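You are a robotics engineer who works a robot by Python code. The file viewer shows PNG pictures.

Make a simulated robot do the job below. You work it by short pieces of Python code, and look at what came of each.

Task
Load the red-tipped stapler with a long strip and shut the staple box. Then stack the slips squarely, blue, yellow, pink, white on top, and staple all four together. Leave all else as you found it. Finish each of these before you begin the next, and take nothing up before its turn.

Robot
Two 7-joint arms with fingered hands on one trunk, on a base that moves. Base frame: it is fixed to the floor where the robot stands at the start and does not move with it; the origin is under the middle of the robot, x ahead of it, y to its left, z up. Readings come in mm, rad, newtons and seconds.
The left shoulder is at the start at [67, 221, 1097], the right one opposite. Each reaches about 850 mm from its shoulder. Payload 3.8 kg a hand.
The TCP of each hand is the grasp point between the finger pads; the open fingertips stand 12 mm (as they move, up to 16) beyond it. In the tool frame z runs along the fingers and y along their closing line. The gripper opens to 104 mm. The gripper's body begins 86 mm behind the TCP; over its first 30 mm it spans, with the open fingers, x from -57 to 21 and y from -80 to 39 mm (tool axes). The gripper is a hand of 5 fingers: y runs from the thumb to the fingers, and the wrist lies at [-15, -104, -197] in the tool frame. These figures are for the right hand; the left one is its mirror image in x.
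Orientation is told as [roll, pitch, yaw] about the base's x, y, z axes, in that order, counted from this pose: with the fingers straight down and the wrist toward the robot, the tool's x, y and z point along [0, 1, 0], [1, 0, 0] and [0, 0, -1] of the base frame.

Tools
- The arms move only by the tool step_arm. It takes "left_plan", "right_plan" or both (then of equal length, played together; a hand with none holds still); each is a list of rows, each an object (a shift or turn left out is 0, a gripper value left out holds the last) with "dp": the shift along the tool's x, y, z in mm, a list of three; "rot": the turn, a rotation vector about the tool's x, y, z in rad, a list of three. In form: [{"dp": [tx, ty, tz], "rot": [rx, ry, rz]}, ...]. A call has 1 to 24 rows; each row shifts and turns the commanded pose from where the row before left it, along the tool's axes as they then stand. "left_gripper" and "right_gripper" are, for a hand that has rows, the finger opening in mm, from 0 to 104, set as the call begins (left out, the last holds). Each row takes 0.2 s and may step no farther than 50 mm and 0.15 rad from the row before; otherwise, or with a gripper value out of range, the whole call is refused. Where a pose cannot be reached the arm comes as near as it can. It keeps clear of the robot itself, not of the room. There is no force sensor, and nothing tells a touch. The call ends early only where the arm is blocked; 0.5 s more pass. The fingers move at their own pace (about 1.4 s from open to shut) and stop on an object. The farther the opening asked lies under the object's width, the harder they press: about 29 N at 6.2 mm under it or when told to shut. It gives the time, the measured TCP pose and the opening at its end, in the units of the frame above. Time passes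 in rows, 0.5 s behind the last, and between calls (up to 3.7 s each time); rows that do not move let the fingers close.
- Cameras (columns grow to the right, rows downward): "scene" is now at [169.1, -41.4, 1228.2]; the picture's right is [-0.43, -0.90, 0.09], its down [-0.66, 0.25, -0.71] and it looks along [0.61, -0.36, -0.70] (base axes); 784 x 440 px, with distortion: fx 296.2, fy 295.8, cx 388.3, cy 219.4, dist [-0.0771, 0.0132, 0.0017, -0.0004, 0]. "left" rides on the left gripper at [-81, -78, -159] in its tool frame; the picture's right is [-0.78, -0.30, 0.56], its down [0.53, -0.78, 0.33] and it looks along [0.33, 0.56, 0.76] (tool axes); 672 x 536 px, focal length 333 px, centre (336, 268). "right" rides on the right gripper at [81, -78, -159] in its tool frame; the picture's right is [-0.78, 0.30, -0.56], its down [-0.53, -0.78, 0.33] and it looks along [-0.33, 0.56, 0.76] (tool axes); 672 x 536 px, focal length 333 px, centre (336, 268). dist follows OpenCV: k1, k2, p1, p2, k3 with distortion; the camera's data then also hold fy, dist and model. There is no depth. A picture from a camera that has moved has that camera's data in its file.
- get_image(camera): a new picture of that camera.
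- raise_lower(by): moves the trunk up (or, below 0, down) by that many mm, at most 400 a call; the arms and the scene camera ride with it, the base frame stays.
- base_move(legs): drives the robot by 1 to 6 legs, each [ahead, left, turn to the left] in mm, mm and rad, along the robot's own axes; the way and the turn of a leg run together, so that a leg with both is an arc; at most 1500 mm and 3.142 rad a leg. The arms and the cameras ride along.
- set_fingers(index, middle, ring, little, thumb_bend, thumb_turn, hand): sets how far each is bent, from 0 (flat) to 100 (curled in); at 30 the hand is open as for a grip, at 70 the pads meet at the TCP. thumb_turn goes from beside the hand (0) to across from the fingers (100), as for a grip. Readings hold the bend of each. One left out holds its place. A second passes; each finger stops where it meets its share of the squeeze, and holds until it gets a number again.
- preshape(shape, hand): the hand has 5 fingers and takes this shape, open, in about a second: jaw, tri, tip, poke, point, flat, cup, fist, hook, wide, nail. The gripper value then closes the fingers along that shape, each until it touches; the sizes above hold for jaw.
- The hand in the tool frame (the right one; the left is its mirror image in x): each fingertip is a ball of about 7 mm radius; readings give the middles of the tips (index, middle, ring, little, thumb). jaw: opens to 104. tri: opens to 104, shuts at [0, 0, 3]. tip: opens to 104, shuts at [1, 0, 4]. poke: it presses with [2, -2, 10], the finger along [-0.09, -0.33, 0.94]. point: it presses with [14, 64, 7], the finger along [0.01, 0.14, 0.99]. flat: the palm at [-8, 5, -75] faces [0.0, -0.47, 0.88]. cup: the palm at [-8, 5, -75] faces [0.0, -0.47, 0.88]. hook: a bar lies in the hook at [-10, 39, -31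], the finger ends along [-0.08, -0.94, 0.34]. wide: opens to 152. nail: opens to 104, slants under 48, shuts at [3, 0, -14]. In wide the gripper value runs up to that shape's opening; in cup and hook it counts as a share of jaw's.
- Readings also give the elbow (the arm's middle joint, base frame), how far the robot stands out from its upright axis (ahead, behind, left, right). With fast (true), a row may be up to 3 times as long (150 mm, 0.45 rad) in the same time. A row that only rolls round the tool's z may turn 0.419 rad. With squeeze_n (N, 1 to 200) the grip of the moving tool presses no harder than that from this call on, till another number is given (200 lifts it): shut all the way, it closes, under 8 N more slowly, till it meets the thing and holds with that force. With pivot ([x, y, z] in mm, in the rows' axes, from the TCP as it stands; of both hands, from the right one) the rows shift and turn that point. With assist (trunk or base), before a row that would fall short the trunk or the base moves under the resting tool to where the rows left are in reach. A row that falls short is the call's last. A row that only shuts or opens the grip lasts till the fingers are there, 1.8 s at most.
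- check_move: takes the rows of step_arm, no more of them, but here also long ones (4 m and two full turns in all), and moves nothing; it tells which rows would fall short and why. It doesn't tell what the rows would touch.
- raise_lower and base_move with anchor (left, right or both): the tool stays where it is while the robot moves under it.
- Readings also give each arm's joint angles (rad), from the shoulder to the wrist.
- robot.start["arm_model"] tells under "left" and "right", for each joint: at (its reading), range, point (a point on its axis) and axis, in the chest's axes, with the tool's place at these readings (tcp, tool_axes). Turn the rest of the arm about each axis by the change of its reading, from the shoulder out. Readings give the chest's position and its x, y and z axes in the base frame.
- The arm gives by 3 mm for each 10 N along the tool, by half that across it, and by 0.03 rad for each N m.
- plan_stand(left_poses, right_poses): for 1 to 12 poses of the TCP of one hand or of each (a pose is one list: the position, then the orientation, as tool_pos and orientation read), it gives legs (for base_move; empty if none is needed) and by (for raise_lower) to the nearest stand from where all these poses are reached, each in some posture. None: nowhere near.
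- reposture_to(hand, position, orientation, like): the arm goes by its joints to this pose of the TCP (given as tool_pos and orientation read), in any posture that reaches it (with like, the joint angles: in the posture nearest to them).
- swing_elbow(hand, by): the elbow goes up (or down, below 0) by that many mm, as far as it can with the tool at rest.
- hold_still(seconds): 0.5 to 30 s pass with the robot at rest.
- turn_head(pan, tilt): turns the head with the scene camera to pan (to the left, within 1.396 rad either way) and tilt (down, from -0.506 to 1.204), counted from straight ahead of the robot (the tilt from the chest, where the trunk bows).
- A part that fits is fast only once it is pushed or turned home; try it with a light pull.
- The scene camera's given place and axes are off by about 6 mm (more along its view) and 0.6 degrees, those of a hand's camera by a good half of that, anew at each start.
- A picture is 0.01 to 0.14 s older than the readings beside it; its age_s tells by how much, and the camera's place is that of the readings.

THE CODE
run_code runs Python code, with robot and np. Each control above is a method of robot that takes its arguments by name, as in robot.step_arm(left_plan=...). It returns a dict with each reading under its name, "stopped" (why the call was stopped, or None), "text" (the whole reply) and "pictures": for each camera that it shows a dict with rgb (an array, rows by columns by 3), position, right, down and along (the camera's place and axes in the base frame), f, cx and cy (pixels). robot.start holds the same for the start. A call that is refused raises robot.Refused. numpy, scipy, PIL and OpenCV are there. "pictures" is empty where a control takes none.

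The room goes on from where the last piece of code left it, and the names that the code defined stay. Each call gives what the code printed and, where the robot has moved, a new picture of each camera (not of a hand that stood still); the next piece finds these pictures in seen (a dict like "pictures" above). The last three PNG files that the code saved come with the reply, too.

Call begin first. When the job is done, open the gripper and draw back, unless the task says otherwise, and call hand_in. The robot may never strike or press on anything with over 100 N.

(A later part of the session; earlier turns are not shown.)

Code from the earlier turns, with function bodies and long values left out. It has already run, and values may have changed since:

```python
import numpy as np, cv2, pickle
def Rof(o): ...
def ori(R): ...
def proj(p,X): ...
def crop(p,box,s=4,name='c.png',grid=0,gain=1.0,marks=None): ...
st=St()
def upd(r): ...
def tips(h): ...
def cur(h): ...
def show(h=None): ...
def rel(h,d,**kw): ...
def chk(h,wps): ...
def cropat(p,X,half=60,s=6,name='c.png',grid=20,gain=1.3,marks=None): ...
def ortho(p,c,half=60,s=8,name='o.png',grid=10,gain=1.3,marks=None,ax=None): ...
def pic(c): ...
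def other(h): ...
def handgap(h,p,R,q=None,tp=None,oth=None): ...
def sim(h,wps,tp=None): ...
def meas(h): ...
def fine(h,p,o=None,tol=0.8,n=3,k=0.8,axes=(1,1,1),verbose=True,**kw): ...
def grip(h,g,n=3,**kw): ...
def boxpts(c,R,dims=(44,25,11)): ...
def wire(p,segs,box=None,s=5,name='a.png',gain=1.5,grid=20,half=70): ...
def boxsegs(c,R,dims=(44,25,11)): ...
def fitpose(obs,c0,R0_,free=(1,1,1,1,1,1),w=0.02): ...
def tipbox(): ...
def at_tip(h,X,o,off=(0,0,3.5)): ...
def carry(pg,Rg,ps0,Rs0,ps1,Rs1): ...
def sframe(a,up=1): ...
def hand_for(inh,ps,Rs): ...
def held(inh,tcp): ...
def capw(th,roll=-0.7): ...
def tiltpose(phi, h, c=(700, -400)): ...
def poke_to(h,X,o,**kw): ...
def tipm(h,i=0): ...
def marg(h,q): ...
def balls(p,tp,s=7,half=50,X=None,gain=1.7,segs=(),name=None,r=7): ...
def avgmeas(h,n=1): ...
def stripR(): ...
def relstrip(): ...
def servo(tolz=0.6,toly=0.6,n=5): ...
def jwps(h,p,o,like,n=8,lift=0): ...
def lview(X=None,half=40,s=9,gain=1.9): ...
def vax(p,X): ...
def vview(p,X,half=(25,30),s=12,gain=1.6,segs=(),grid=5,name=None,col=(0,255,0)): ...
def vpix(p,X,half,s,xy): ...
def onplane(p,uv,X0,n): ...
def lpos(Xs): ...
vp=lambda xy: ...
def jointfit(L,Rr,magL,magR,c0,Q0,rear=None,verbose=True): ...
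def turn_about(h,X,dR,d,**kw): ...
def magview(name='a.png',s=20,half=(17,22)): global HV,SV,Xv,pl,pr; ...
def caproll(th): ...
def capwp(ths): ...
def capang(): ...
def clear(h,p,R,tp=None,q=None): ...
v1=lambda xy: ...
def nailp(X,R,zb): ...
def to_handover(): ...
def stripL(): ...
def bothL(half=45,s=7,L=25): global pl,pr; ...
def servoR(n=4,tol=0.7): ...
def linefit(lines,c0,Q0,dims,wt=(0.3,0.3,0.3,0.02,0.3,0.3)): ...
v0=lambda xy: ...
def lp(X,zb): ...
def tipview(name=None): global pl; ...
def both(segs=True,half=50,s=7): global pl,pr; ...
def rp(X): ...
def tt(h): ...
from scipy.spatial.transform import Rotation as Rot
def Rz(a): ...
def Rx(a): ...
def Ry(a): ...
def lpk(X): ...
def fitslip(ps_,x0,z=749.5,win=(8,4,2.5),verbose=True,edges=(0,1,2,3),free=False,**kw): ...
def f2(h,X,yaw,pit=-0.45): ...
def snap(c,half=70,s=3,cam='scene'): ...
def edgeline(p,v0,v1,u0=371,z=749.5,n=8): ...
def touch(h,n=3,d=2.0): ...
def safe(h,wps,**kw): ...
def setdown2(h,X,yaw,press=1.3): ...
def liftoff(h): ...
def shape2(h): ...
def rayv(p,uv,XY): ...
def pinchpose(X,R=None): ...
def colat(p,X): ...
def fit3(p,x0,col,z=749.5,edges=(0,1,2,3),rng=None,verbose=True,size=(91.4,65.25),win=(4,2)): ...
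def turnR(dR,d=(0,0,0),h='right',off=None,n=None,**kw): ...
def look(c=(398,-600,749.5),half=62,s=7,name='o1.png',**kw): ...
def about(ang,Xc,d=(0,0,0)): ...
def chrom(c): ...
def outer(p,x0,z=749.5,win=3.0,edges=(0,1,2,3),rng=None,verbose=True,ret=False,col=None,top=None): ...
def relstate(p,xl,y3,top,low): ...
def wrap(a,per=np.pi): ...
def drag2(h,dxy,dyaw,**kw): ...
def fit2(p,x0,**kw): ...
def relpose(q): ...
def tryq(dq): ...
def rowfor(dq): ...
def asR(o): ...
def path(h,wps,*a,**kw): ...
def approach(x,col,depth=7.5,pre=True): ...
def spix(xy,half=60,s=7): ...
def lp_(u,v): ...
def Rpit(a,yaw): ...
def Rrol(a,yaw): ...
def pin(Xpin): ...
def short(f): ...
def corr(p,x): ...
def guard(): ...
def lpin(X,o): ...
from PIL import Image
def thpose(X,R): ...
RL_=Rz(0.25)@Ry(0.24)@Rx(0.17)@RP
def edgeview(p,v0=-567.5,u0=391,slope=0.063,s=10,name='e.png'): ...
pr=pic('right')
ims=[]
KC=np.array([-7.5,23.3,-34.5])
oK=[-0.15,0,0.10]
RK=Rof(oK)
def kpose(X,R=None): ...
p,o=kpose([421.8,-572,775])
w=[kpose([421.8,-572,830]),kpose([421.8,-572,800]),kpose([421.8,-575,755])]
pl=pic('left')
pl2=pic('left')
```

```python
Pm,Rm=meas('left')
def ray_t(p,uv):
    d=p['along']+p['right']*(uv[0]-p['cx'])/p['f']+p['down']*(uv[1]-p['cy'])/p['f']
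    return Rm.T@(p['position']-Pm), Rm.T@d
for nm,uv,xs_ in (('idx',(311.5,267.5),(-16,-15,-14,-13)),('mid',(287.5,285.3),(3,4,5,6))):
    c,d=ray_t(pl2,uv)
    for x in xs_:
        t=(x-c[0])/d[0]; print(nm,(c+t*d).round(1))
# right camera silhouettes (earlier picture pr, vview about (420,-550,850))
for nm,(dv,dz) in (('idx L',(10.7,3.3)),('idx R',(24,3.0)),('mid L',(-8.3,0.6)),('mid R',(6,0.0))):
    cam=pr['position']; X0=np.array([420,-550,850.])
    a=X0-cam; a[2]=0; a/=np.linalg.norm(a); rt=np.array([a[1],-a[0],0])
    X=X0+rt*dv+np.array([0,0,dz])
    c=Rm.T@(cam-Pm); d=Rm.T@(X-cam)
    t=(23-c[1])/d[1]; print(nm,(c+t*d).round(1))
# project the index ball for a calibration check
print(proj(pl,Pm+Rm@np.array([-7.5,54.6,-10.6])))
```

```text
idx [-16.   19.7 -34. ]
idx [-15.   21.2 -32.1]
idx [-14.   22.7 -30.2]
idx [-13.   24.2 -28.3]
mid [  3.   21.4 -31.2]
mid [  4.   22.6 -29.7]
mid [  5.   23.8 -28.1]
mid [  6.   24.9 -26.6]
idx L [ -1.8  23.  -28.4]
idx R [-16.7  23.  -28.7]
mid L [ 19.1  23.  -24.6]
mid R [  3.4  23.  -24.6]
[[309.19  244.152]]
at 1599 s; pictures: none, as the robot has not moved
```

```python
upd(robot.set_fingers(index=100,thumb_bend=0,thumb_turn=56,hand='left'))
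upd(robot.hold_still(seconds=1.5))
print(st.r['left_bend'], tt('left').tolist())
KC=np.array([11.2,21.3,-31.7])
oK=[-0.08,0,0.10]; RK=Rof(oK)
w=[kpose([421.8,-570,830]),kpose([421.8,-570,803]),kpose([421.8,-573,750])]
print(chk('left',w)[:100]); print(sim('left',w[:2]))
path('left',w[:2],step=8)
p,o=kpose([421.6,-570,799]); fine('left',p,o,tol=0.6,n=4)
def kn():
    P_,R_=meas('left'); return P_+R_@KC
print('knuckle',kn().round(1)); show('left')
pl=pic('left'); pr=pic('right')
vview(pr,[420,-555,780],half=(60,40),s=9,gain=2.0,grid=5,name='v.png')
cropat(pl,[421,-570,782],half=70,s=7,name='c.png',grid=0,gain=2.0)
```

```text
[100.0, 100.0, 100.0, 100.0, 0.0, 57.0] [[-5.2, -5.2, -58.5], [9.1, -6.8, -57.3], [24.9, -9.6, -62.6], [36.9, -8.3, -66.9], [-64.4, -76.5, -26.4]]
every row is in reach
left fingertips at the last pose, as now bent (base frame): [[552.0, -453.0, 7
(0.0, 48.2, 80.5, array([ 1.64, -0.1 , -1.8 ,  1.41,  0.8 , -1.36,  1.81]))
left at [ 404.  -589.2  772. ] err [ 2.  -3.5 -0.3] [-0.     0.013 -0.006] gap 82.1
left at [ 401.5 -586.5  768.8] err [ 1.  -3.1  0.3] [-0.     0.013 -0.006] gap 82.1
left fine [ 402.2 -585.7  768.3] err [ 0.4  0.  -0. ] [ 0.001  0.014 -0.006] it 1 cmd [ 400.5 -583.4  768.5]
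knuckle [ 422.5 -570.1  798.7]
left [ 401.5 -586.5  768.8] [-0.079  0.013  0.094] gap 82.1 fingers q [ 1.46 -0.08 -1.63  1.39  0.62 -1.44  1.68] elb [ 238. -244. 1003.]
at 1605 s; pictures: scene, left, v.png, c.png
```

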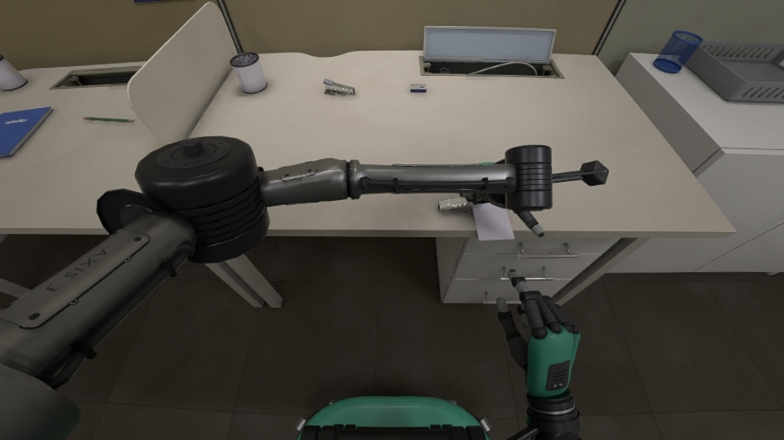

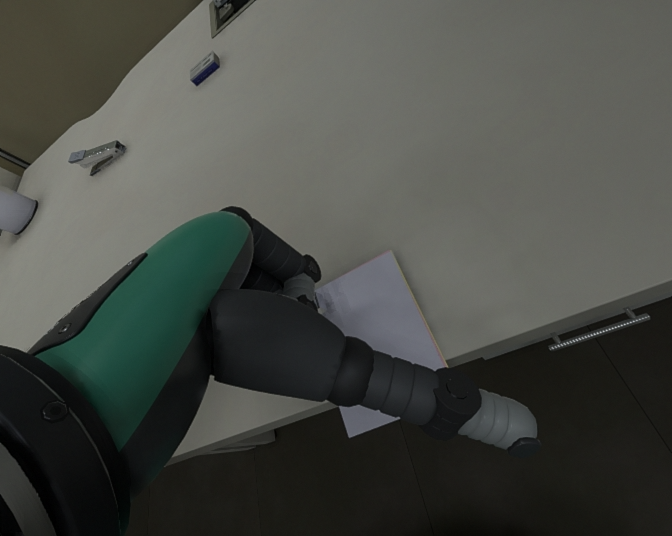

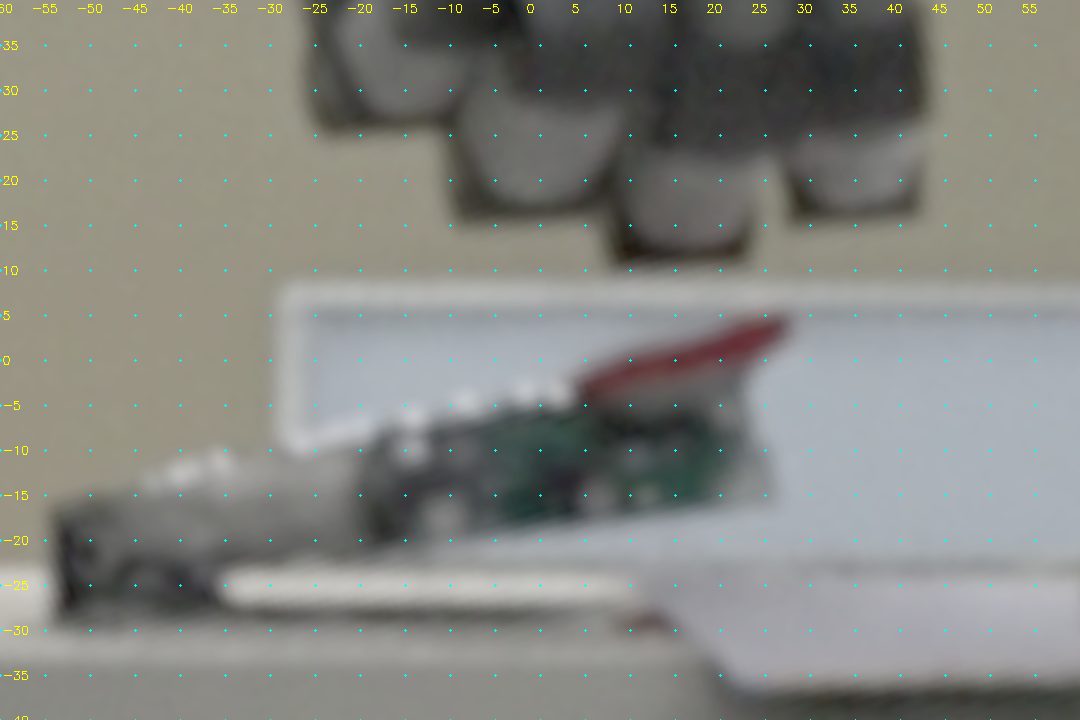

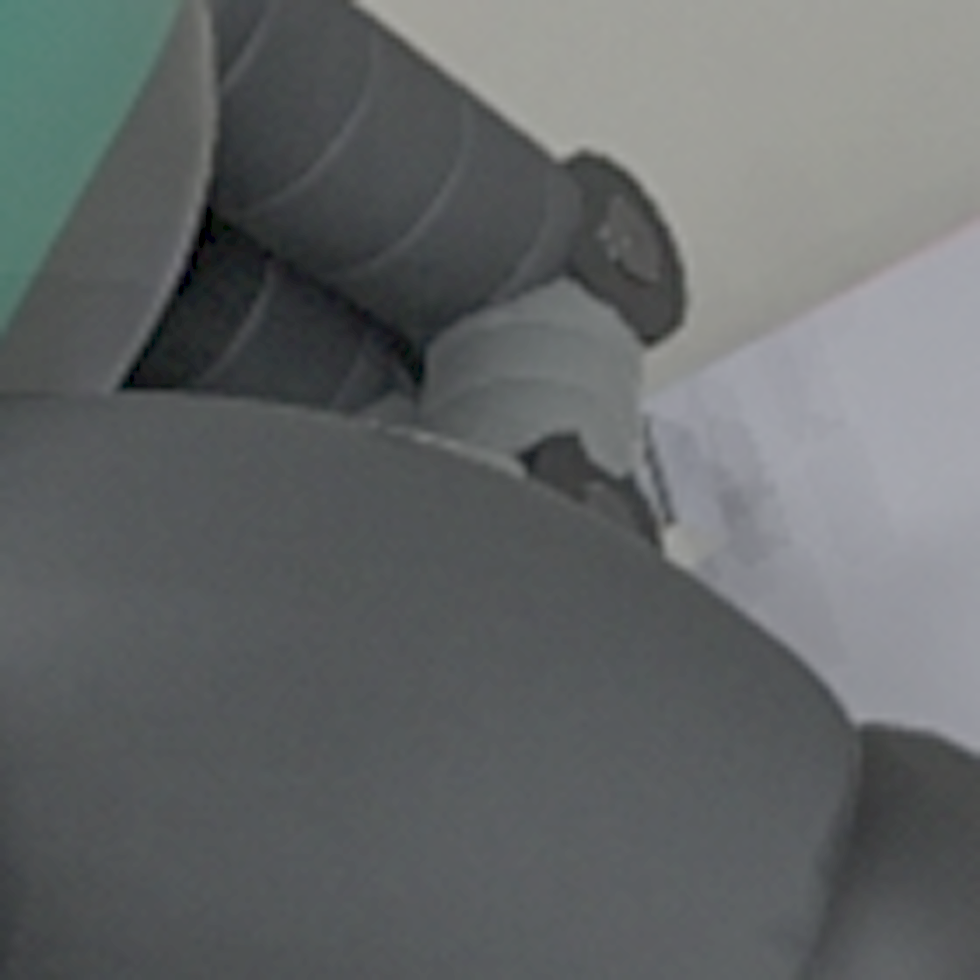

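```python
ortho(pl,(400,-600,750.0),half=60,s=6,name='o1.png',grid=10)
P0,_=meas('left'); e0=P0-cur('left')[0]
LOG=[]
def prs(dz,dv=0,du=0,step=1.0,pics=None):
    rel('left',(du,dv,dz),step=step,quiet=True)
    P_,R_=meas('left'); d=(P_-cur('left')[0])-e0
    rv=Rot.from_matrix(R_@cur('left')[1].T).as_rotvec()
    LOG.append((cur('left')[0][2],P_[2],d[2]))
    print('cmdz %.1f knuckle'%cur('left')[0][2],kn().round(1),'give',d.round(1),'~%.0f N'%(d[2]/0.3),'rot',rv.round(3),st.r['left_bend'][:3],st.r['stopped'])
    if pics is not None:
        vview(pic('right'),[420,-555,770],half=(60,25),s=8,gain=2.0,grid=5,name='t.png'); pics.append(np.array(Image.open('t.png')))
    return d
V=[]
prs(-8,du=-0.6,step=2,pics=V)
prs(-4,dv=-0.6,pics=V)
prs(-4,dv=-0.8,pics=V)
Image.fromarray(np.vstack(V)).save('v.png')
```

```text
left at [ 402.4 -585.8  760.3] err [ 2.5 -2.4 -0.2] [-0.     0.013 -0.007] gap 82.1
cmdz 760.5 knuckle [ 422.5 -570.5  790.6] give [ 0.7 -0.4 -0.1] ~-0 N rot [ 0.001  0.013 -0.006] [100.0, 100.0, 100.0] None
left at [ 401.2 -586.9  756.7] err [ 1.4 -3.   0.2] [ 0.002  0.013 -0.007] gap 82.1
cmdz 756.5 knuckle [ 422.1 -570.8  787.3] give [ 0.2 -0.   0.6] ~2 N rot [ 0.001  0.013 -0.007] [100.0, 100.0, 100.0] None
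left at [ 402.  -588.8  753.4] err [ 2.1 -4.1  0.9] [ 0.004  0.005 -0.004] gap 82.1
cmdz 752.5 knuckle [ 422.7 -572.2  783.7] give [ 1.  -0.8  0.7] ~2 N rot [ 0.006  0.006 -0.003] [100.0, 100.0, 100.0] None
at 1610 s; pictures: scene, left, o1.png, t.png, v.png
```

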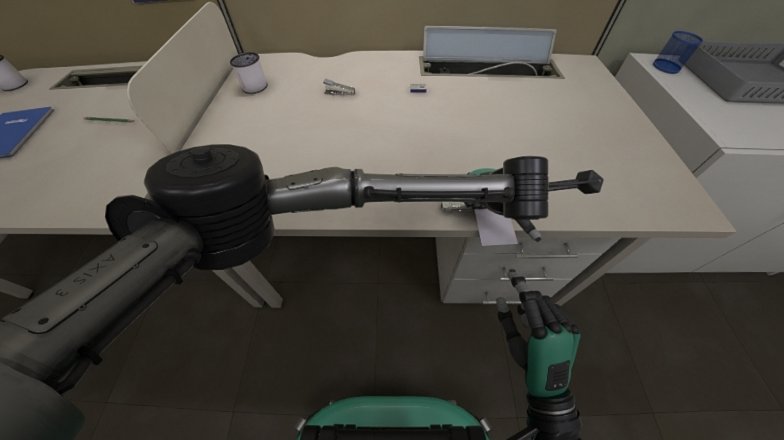

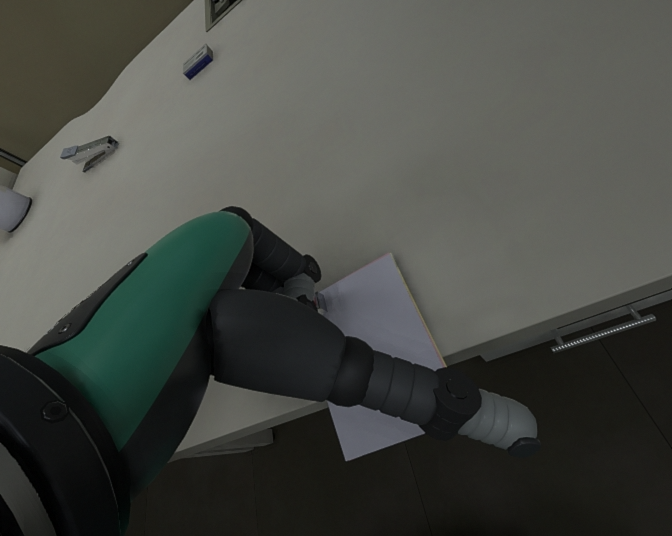

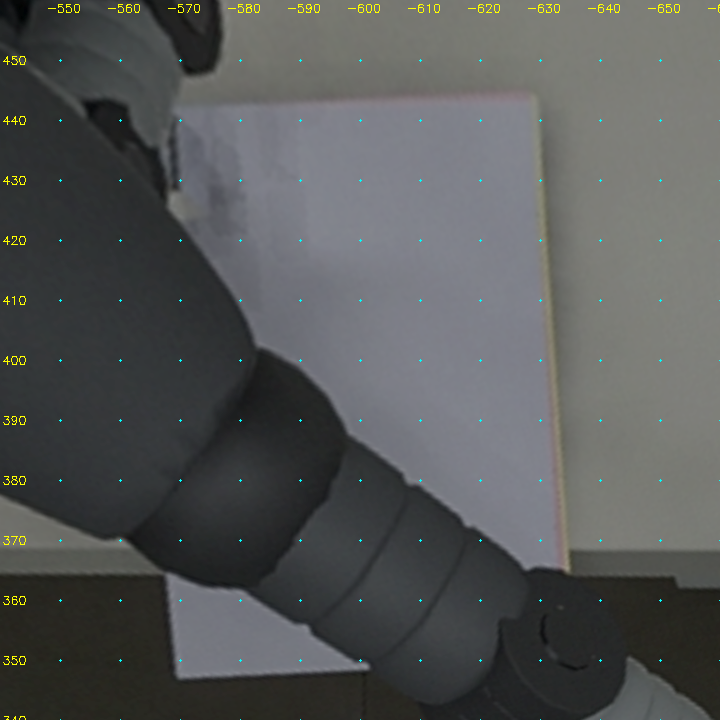

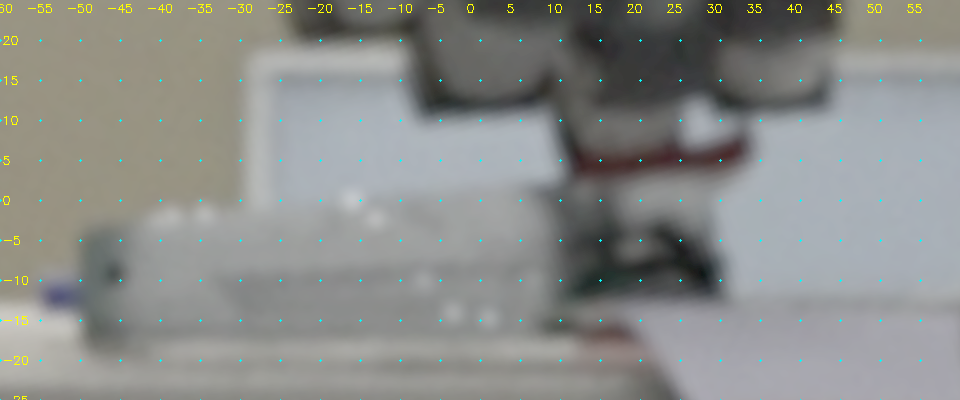

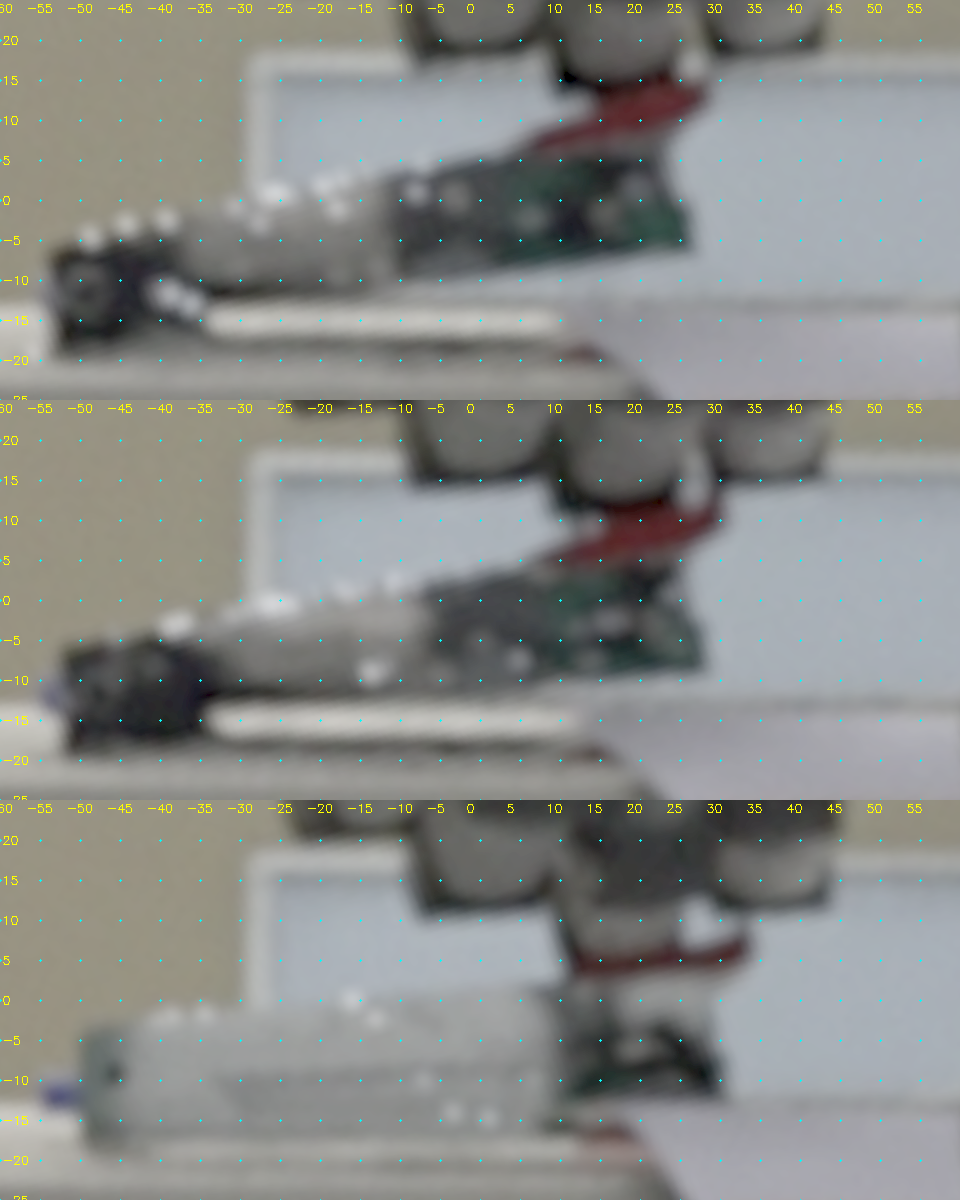

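```python
pl3=pic('left'); pr3=pic('right'); ps3=pic('scene')
ortho(pl3,(395,-595,750.0),half=65,s=8,name='o1.png',grid=10)
vview(pr3,[420,-555,770],half=(60,35),s=11,gain=2.0,grid=5,name='v.png')
crop(ps3,(420,170,560,270),s=8,name='c.png',gain=1.5)
```

```text
at 1610 s; pictures: o1.png, v.png, c.png
```

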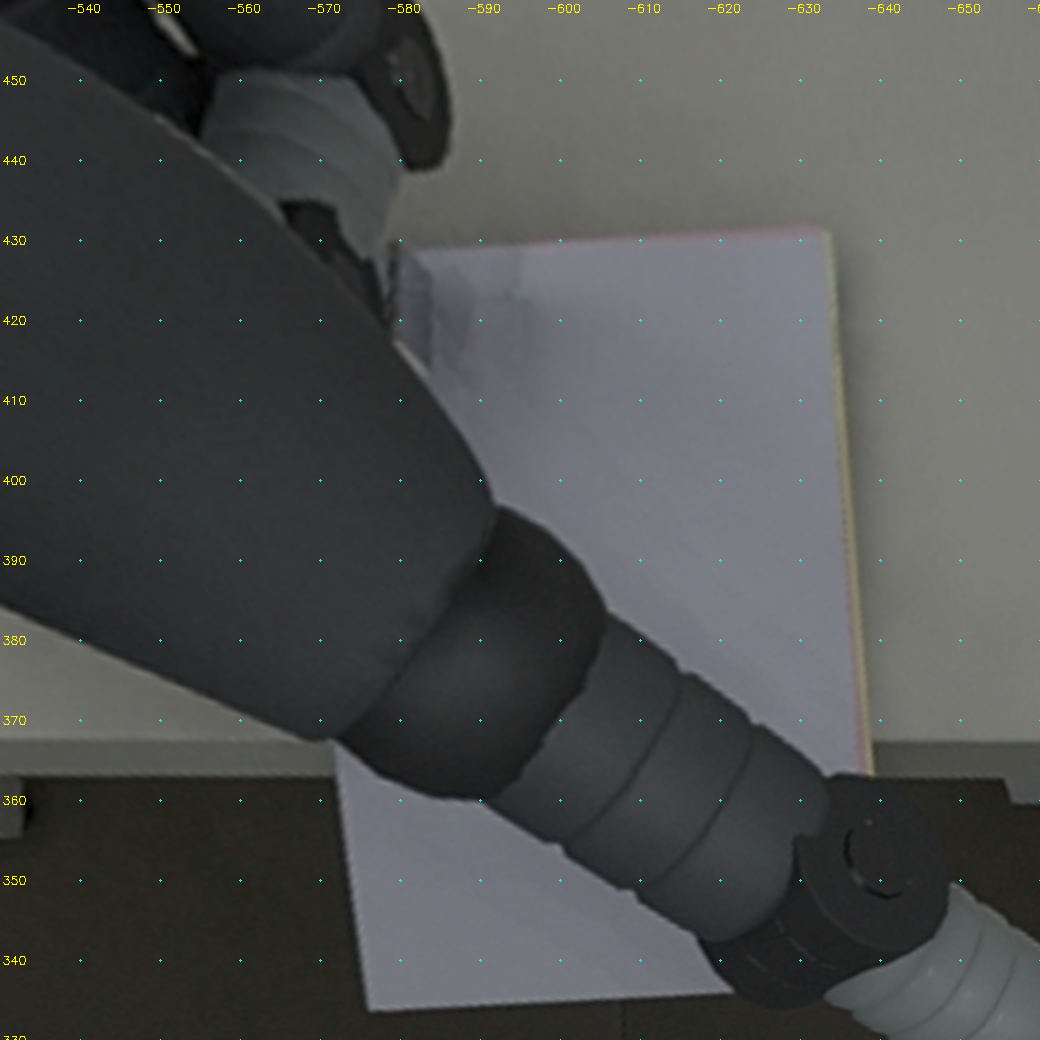

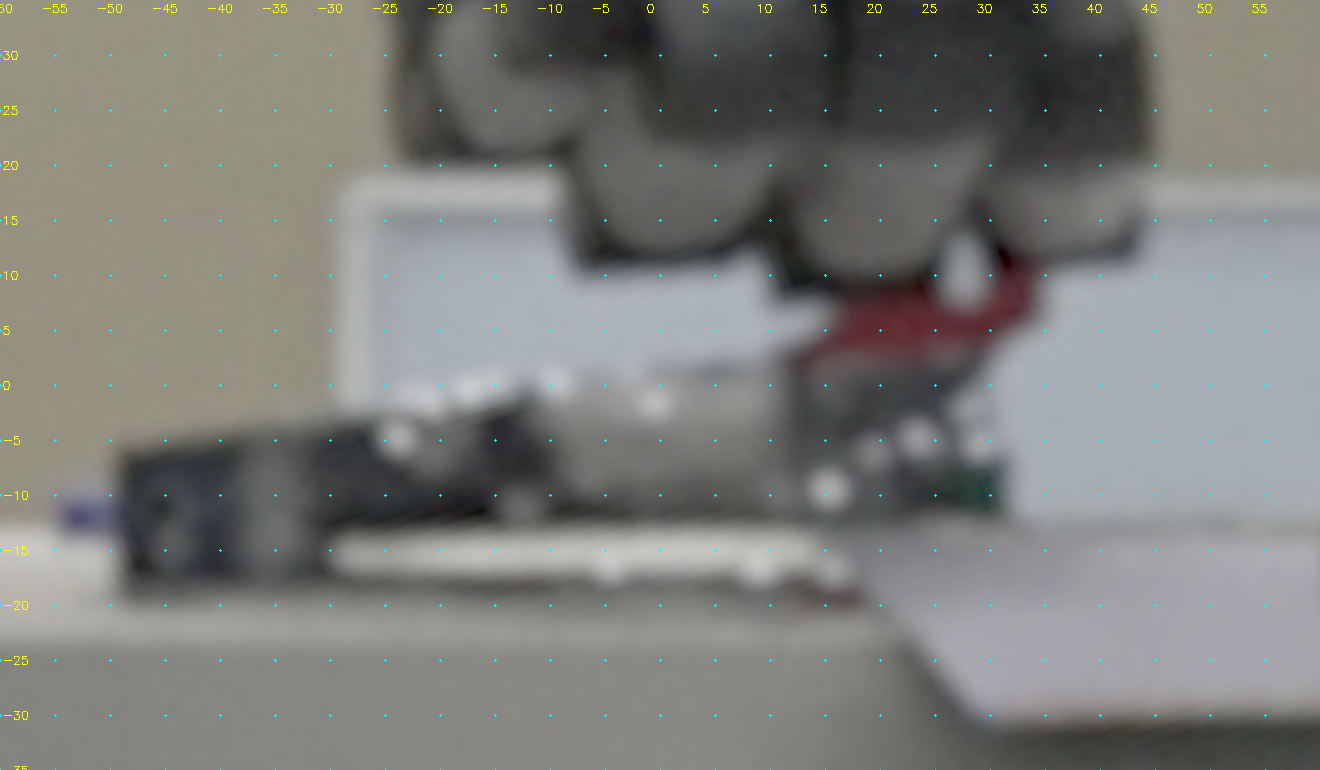

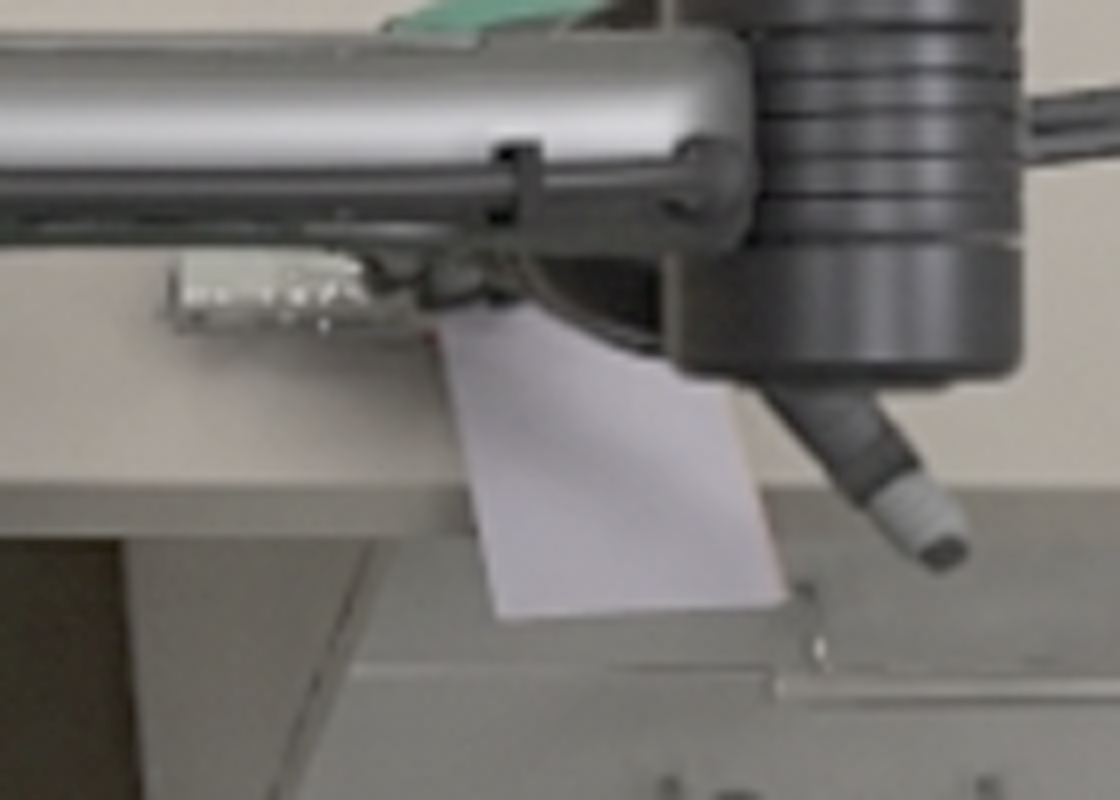

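```python
rel('left',(0,0,12),step=1.0)
pl=pic('left')
ortho(pl,(395,-595,750.0),half=65,s=6,name='o0.png',grid=10)
rel('left',(0,0,50),step=8)
upd(robot.set_fingers(thumb_bend=0,thumb_turn=95,hand='left'))
upd(robot.hold_still(seconds=1.0))
pl=pic('left'); pr=pic('right')
ortho(pl,(395,-575,750.0),half=80,s=7,name='o1.png',grid=10)
vview(pr,[410,-555,770],half=(60,35),s=10,gain=2.0,grid=5,name='v.png')
```

```text
left at [ 403.1 -587.7  764.4] err [ 3.2 -2.9 -0.1] [ 0.001  0.011 -0.003] gap 82.1
left at [ 401.7 -587.9  812.4] err [ 1.8 -3.1 -2.1] [ 0.003  0.011 -0.005] gap 82.1
at 1617 s; pictures: scene, left, o0.png, o1.png, v.png
```

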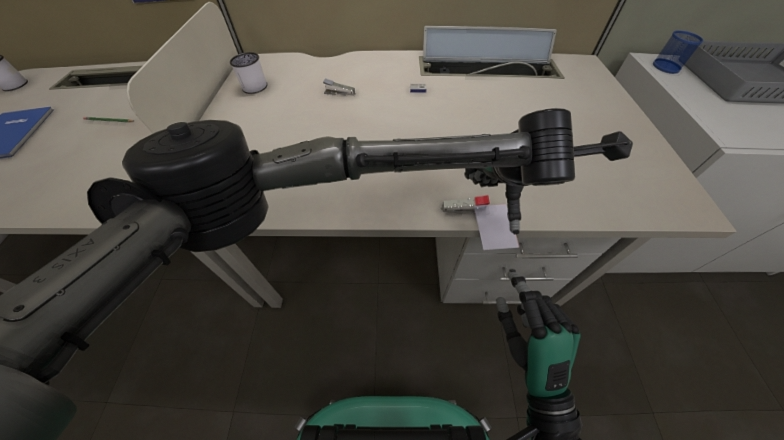

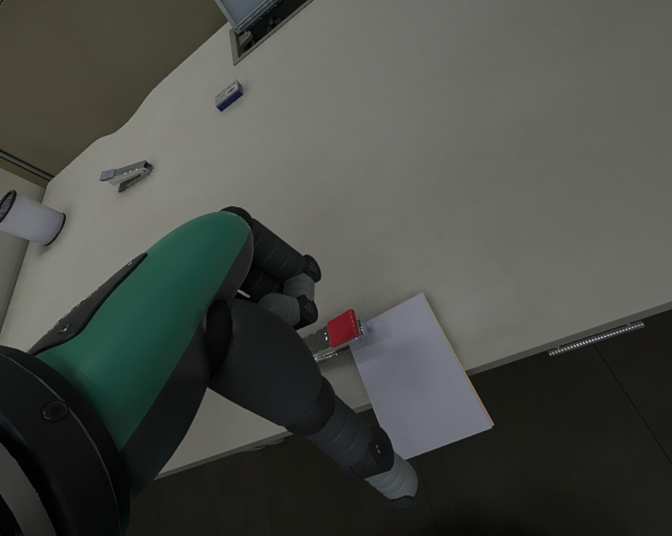

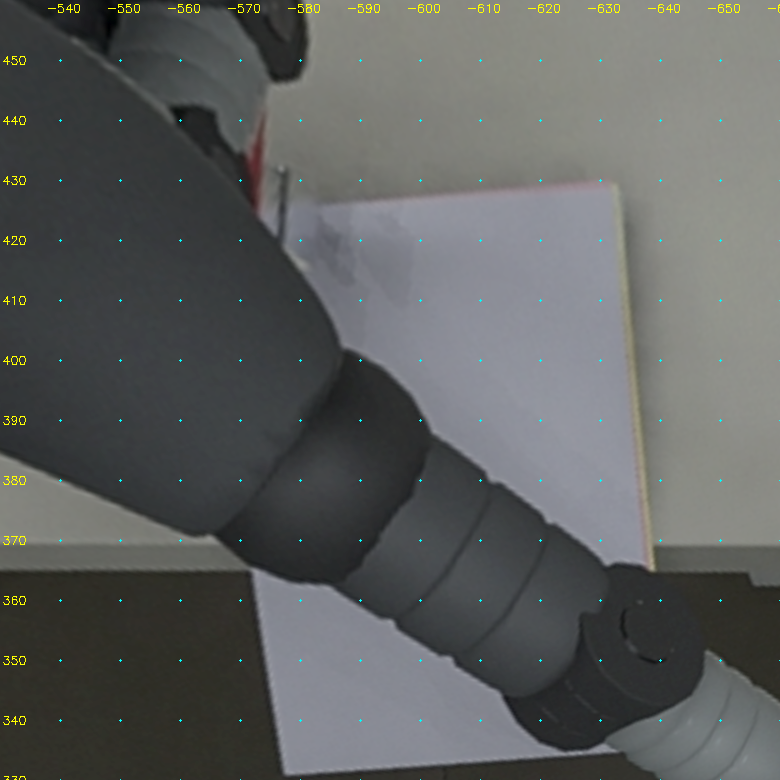

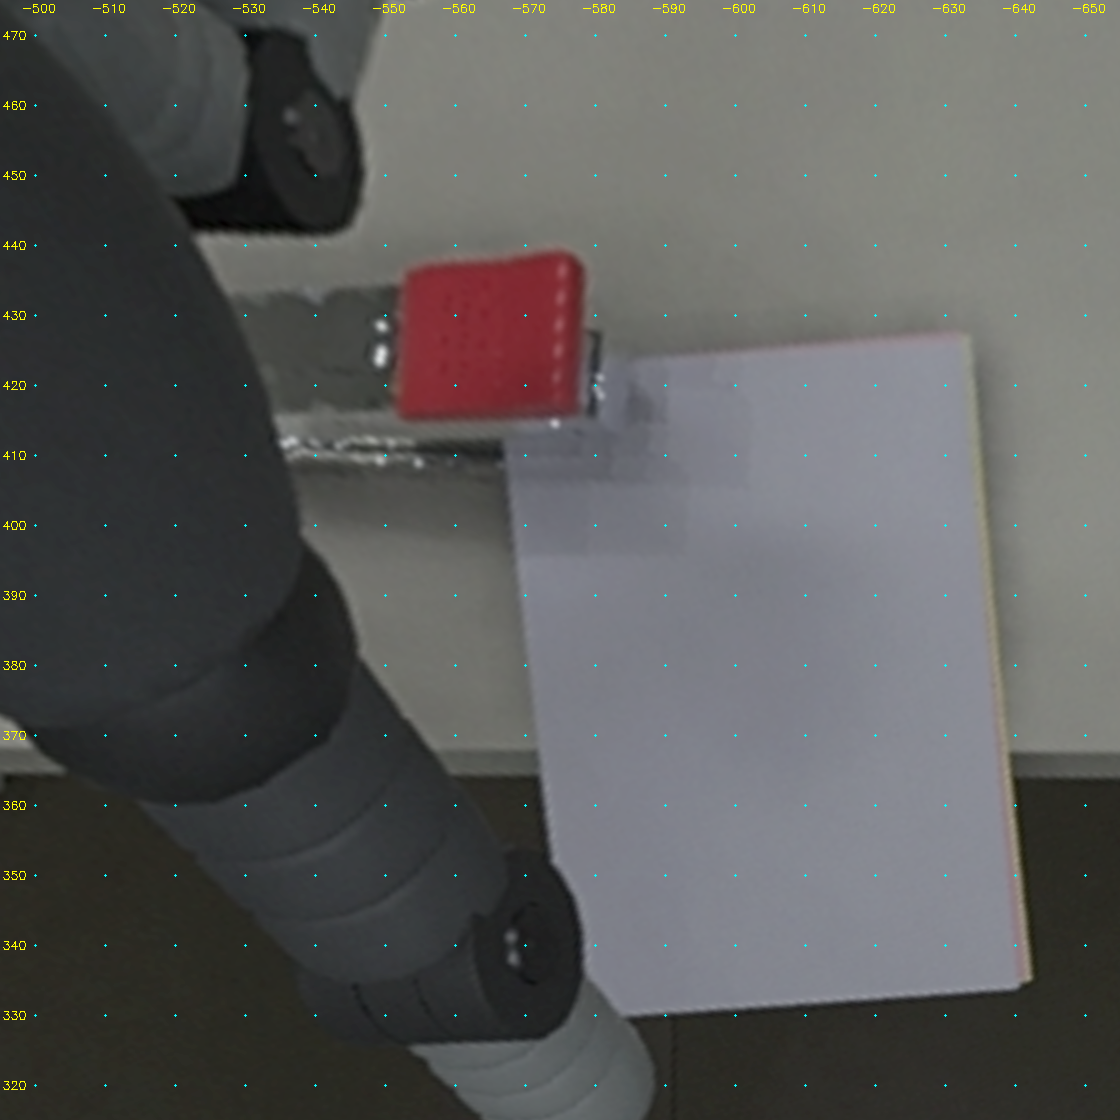

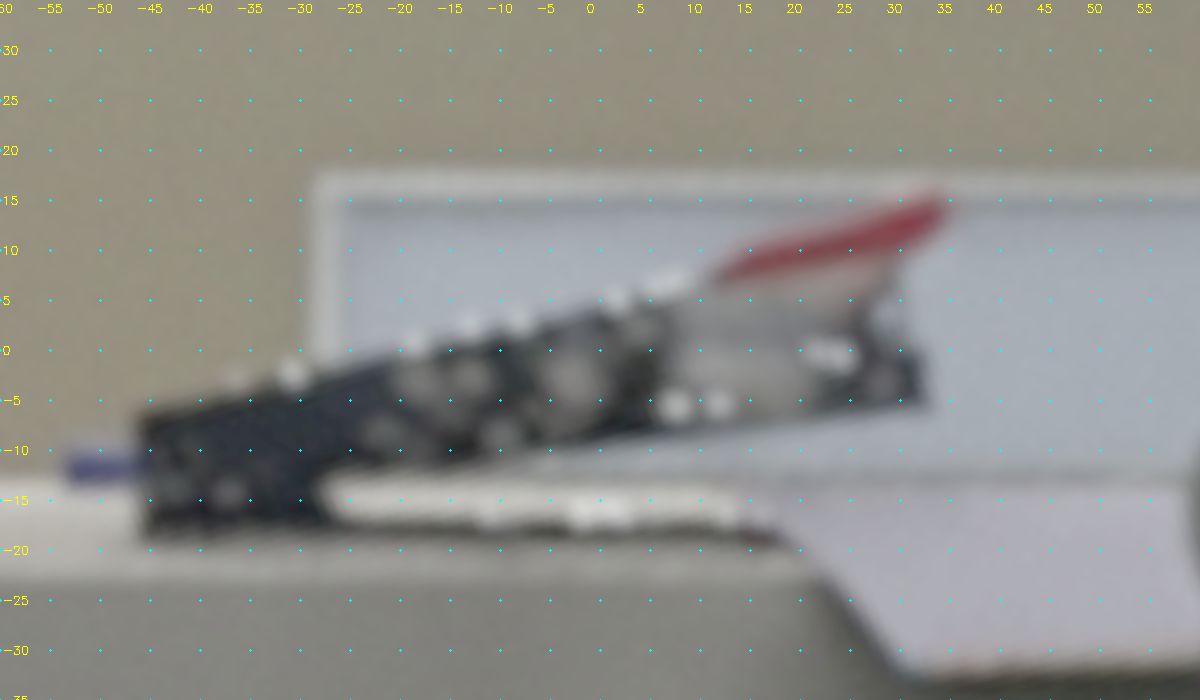

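```python
rel('left',(0,0,60),step=30,quiet=True)
path('right',[thpose([290,-598,728],RL_),thpose([339,-600,728],RL_)],step=25,quiet=True)
print(tips('right')[4].round(1))
path('right',[thpose([339,-600,738],RL_)],step=5,quiet=True)
path('right',[thpose([339,-600,747],RL_)],step=2.2,quiet=True)
print(tips('right')[4].round(1))
pl=pic('left'); pr=pic('right')
ortho(pl,(385,-585,750.0),half=75,s=7,name='o1.png',grid=10)
vview(pr,[390,-565,765],half=(60,35),s=10,gain=2.0,grid=5,name='v.png')
```

```text
left at [ 404.7 -587.7  873.8] err [ 4.8 -2.9 -0.7] [ 0.     0.008 -0.005] gap 74.4
[ 341.  -599.5  729.8]
[ 340.5 -600.4  746.6]
at 1621 s; pictures: scene, right, left, o1.png, v.png
```

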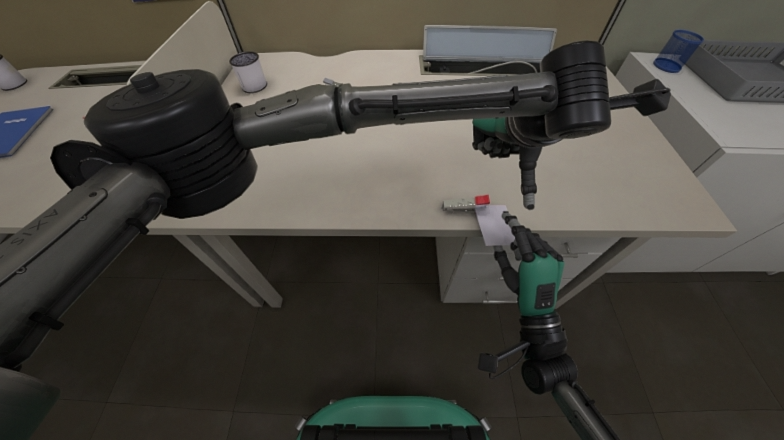

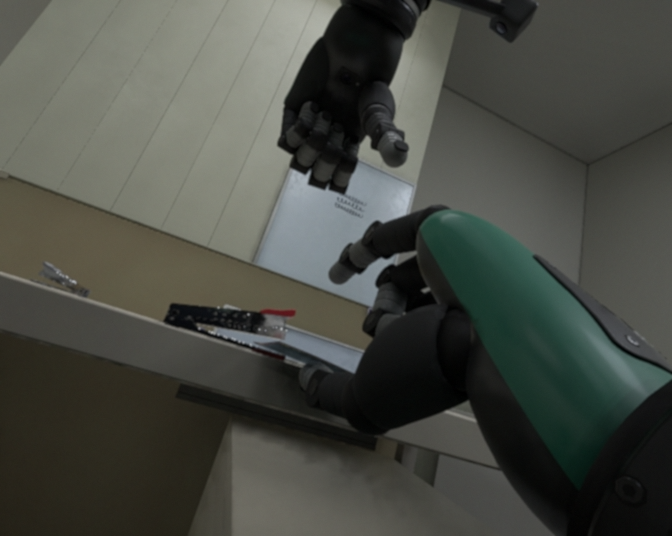

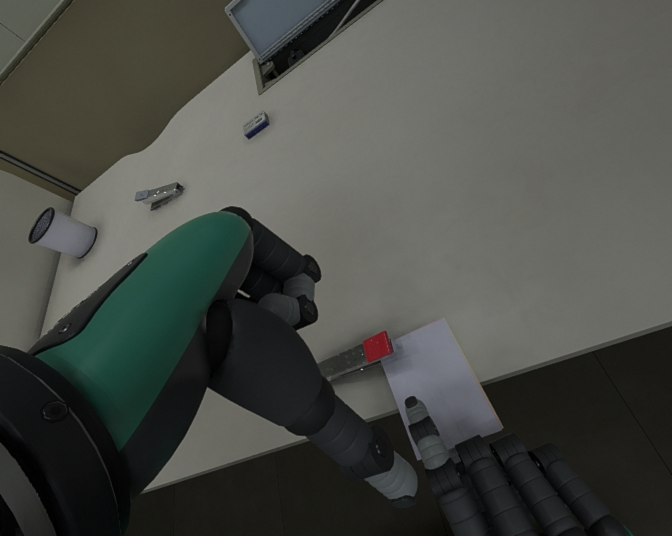

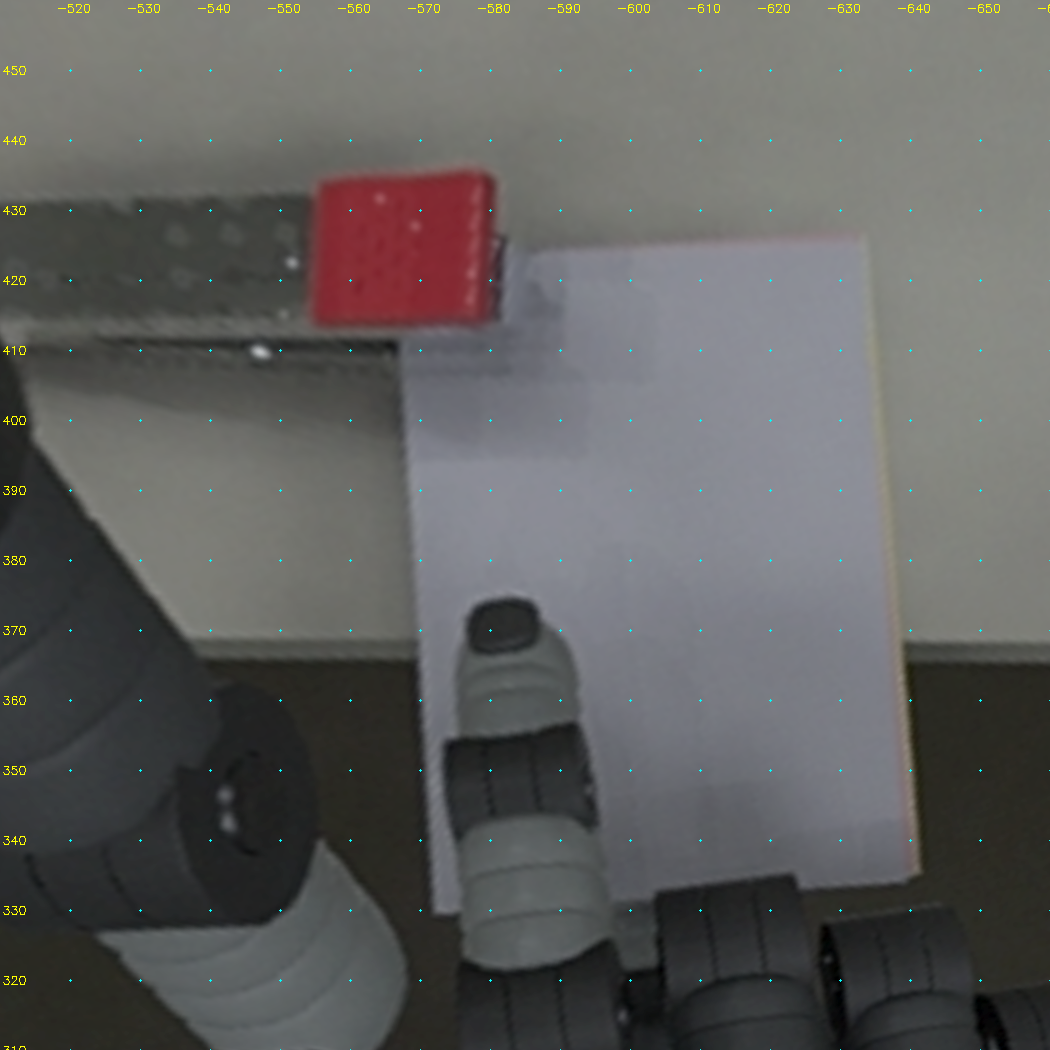

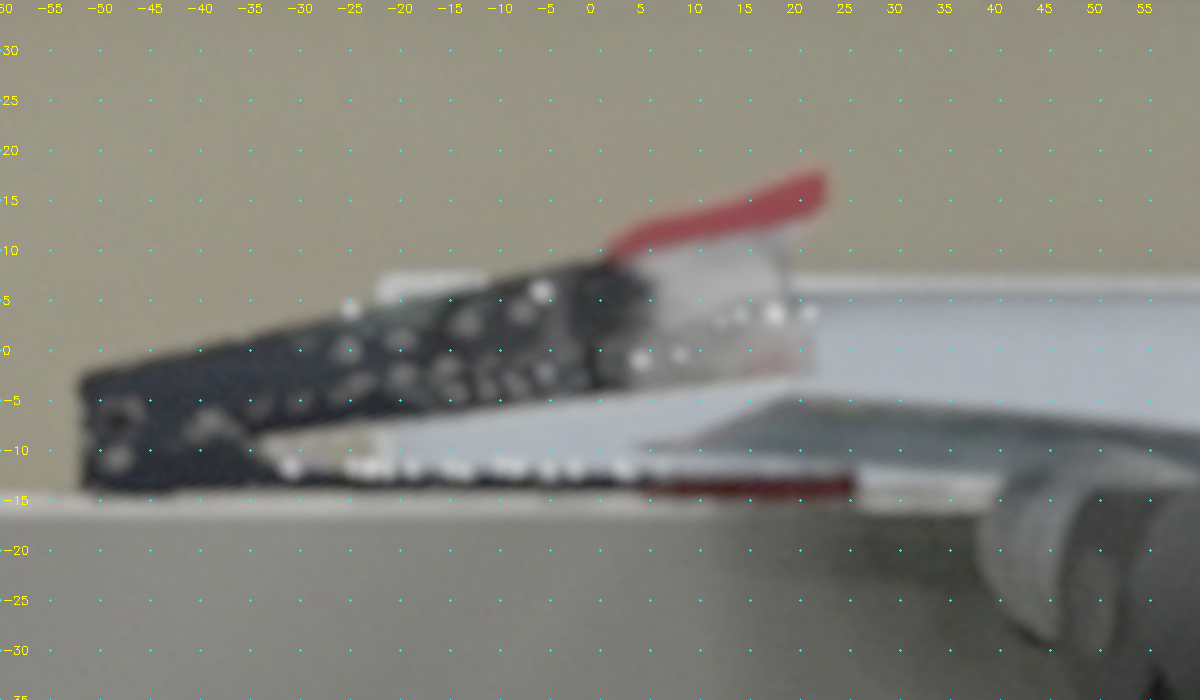

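```python
rel('right',(0,0,2),step=1.0,quiet=True)
rel('right',(15,0,0),step=1.2)
print(tips('right')[4].round(1))
rel('left',(0,0,0.1),squeeze_n=200,quiet=True)
upd(robot.preshape(shape='tip',hand='left'))
grip('left',10,n=3)
print(st.r['left_bend'],tt('left').tolist())
pl=pic('left'); pr=pic('right')
ortho(pl,(395,-585,750.0),half=75,s=7,name='o1.png',grid=10)
vview(pr,[390,-565,765],half=(60,35),s=10,gain=2.0,grid=5,name='v.png')
print([j['range'] for j in robot.start['arm_model']['left']['joints']] if 'joints' in robot.start['arm_model']['left'] else robot.start['arm_model']['left'].keys())
```

```text
right at [ 359.1 -602.3  771.6] err [ 1.4  0.5 -0.6] [ 0.002  0.003 -0.009] gap 49.5
[ 355.4 -599.4  748.4]
left at [ 404.6 -587.8  873.4] err [ 4.7 -3.1 -1.2] [ 0.002  0.01  -0.005] gap 74.4
left gap 10.1 idx [-1.1, 12.3, 4.3] thumb [0.7, -13.5, 3.2] pos [ 404.6 -587.8  873.3]
[66.0, 93.0, 95.0, 96.0, 66.0, 100.0] [[-1.1, 12.3, 4.3], [9.3, -2.9, -47.3], [24.9, -6.7, -55.6], [37.1, -7.5, -62.7], [0.7, -13.5, 3.2]]
dict_keys(['at', 'range', 'point', 'axis', 'slides', 'tcp', 'tool_axes'])
at 1629 s; pictures: scene, right, left, o1.png, v.png
```

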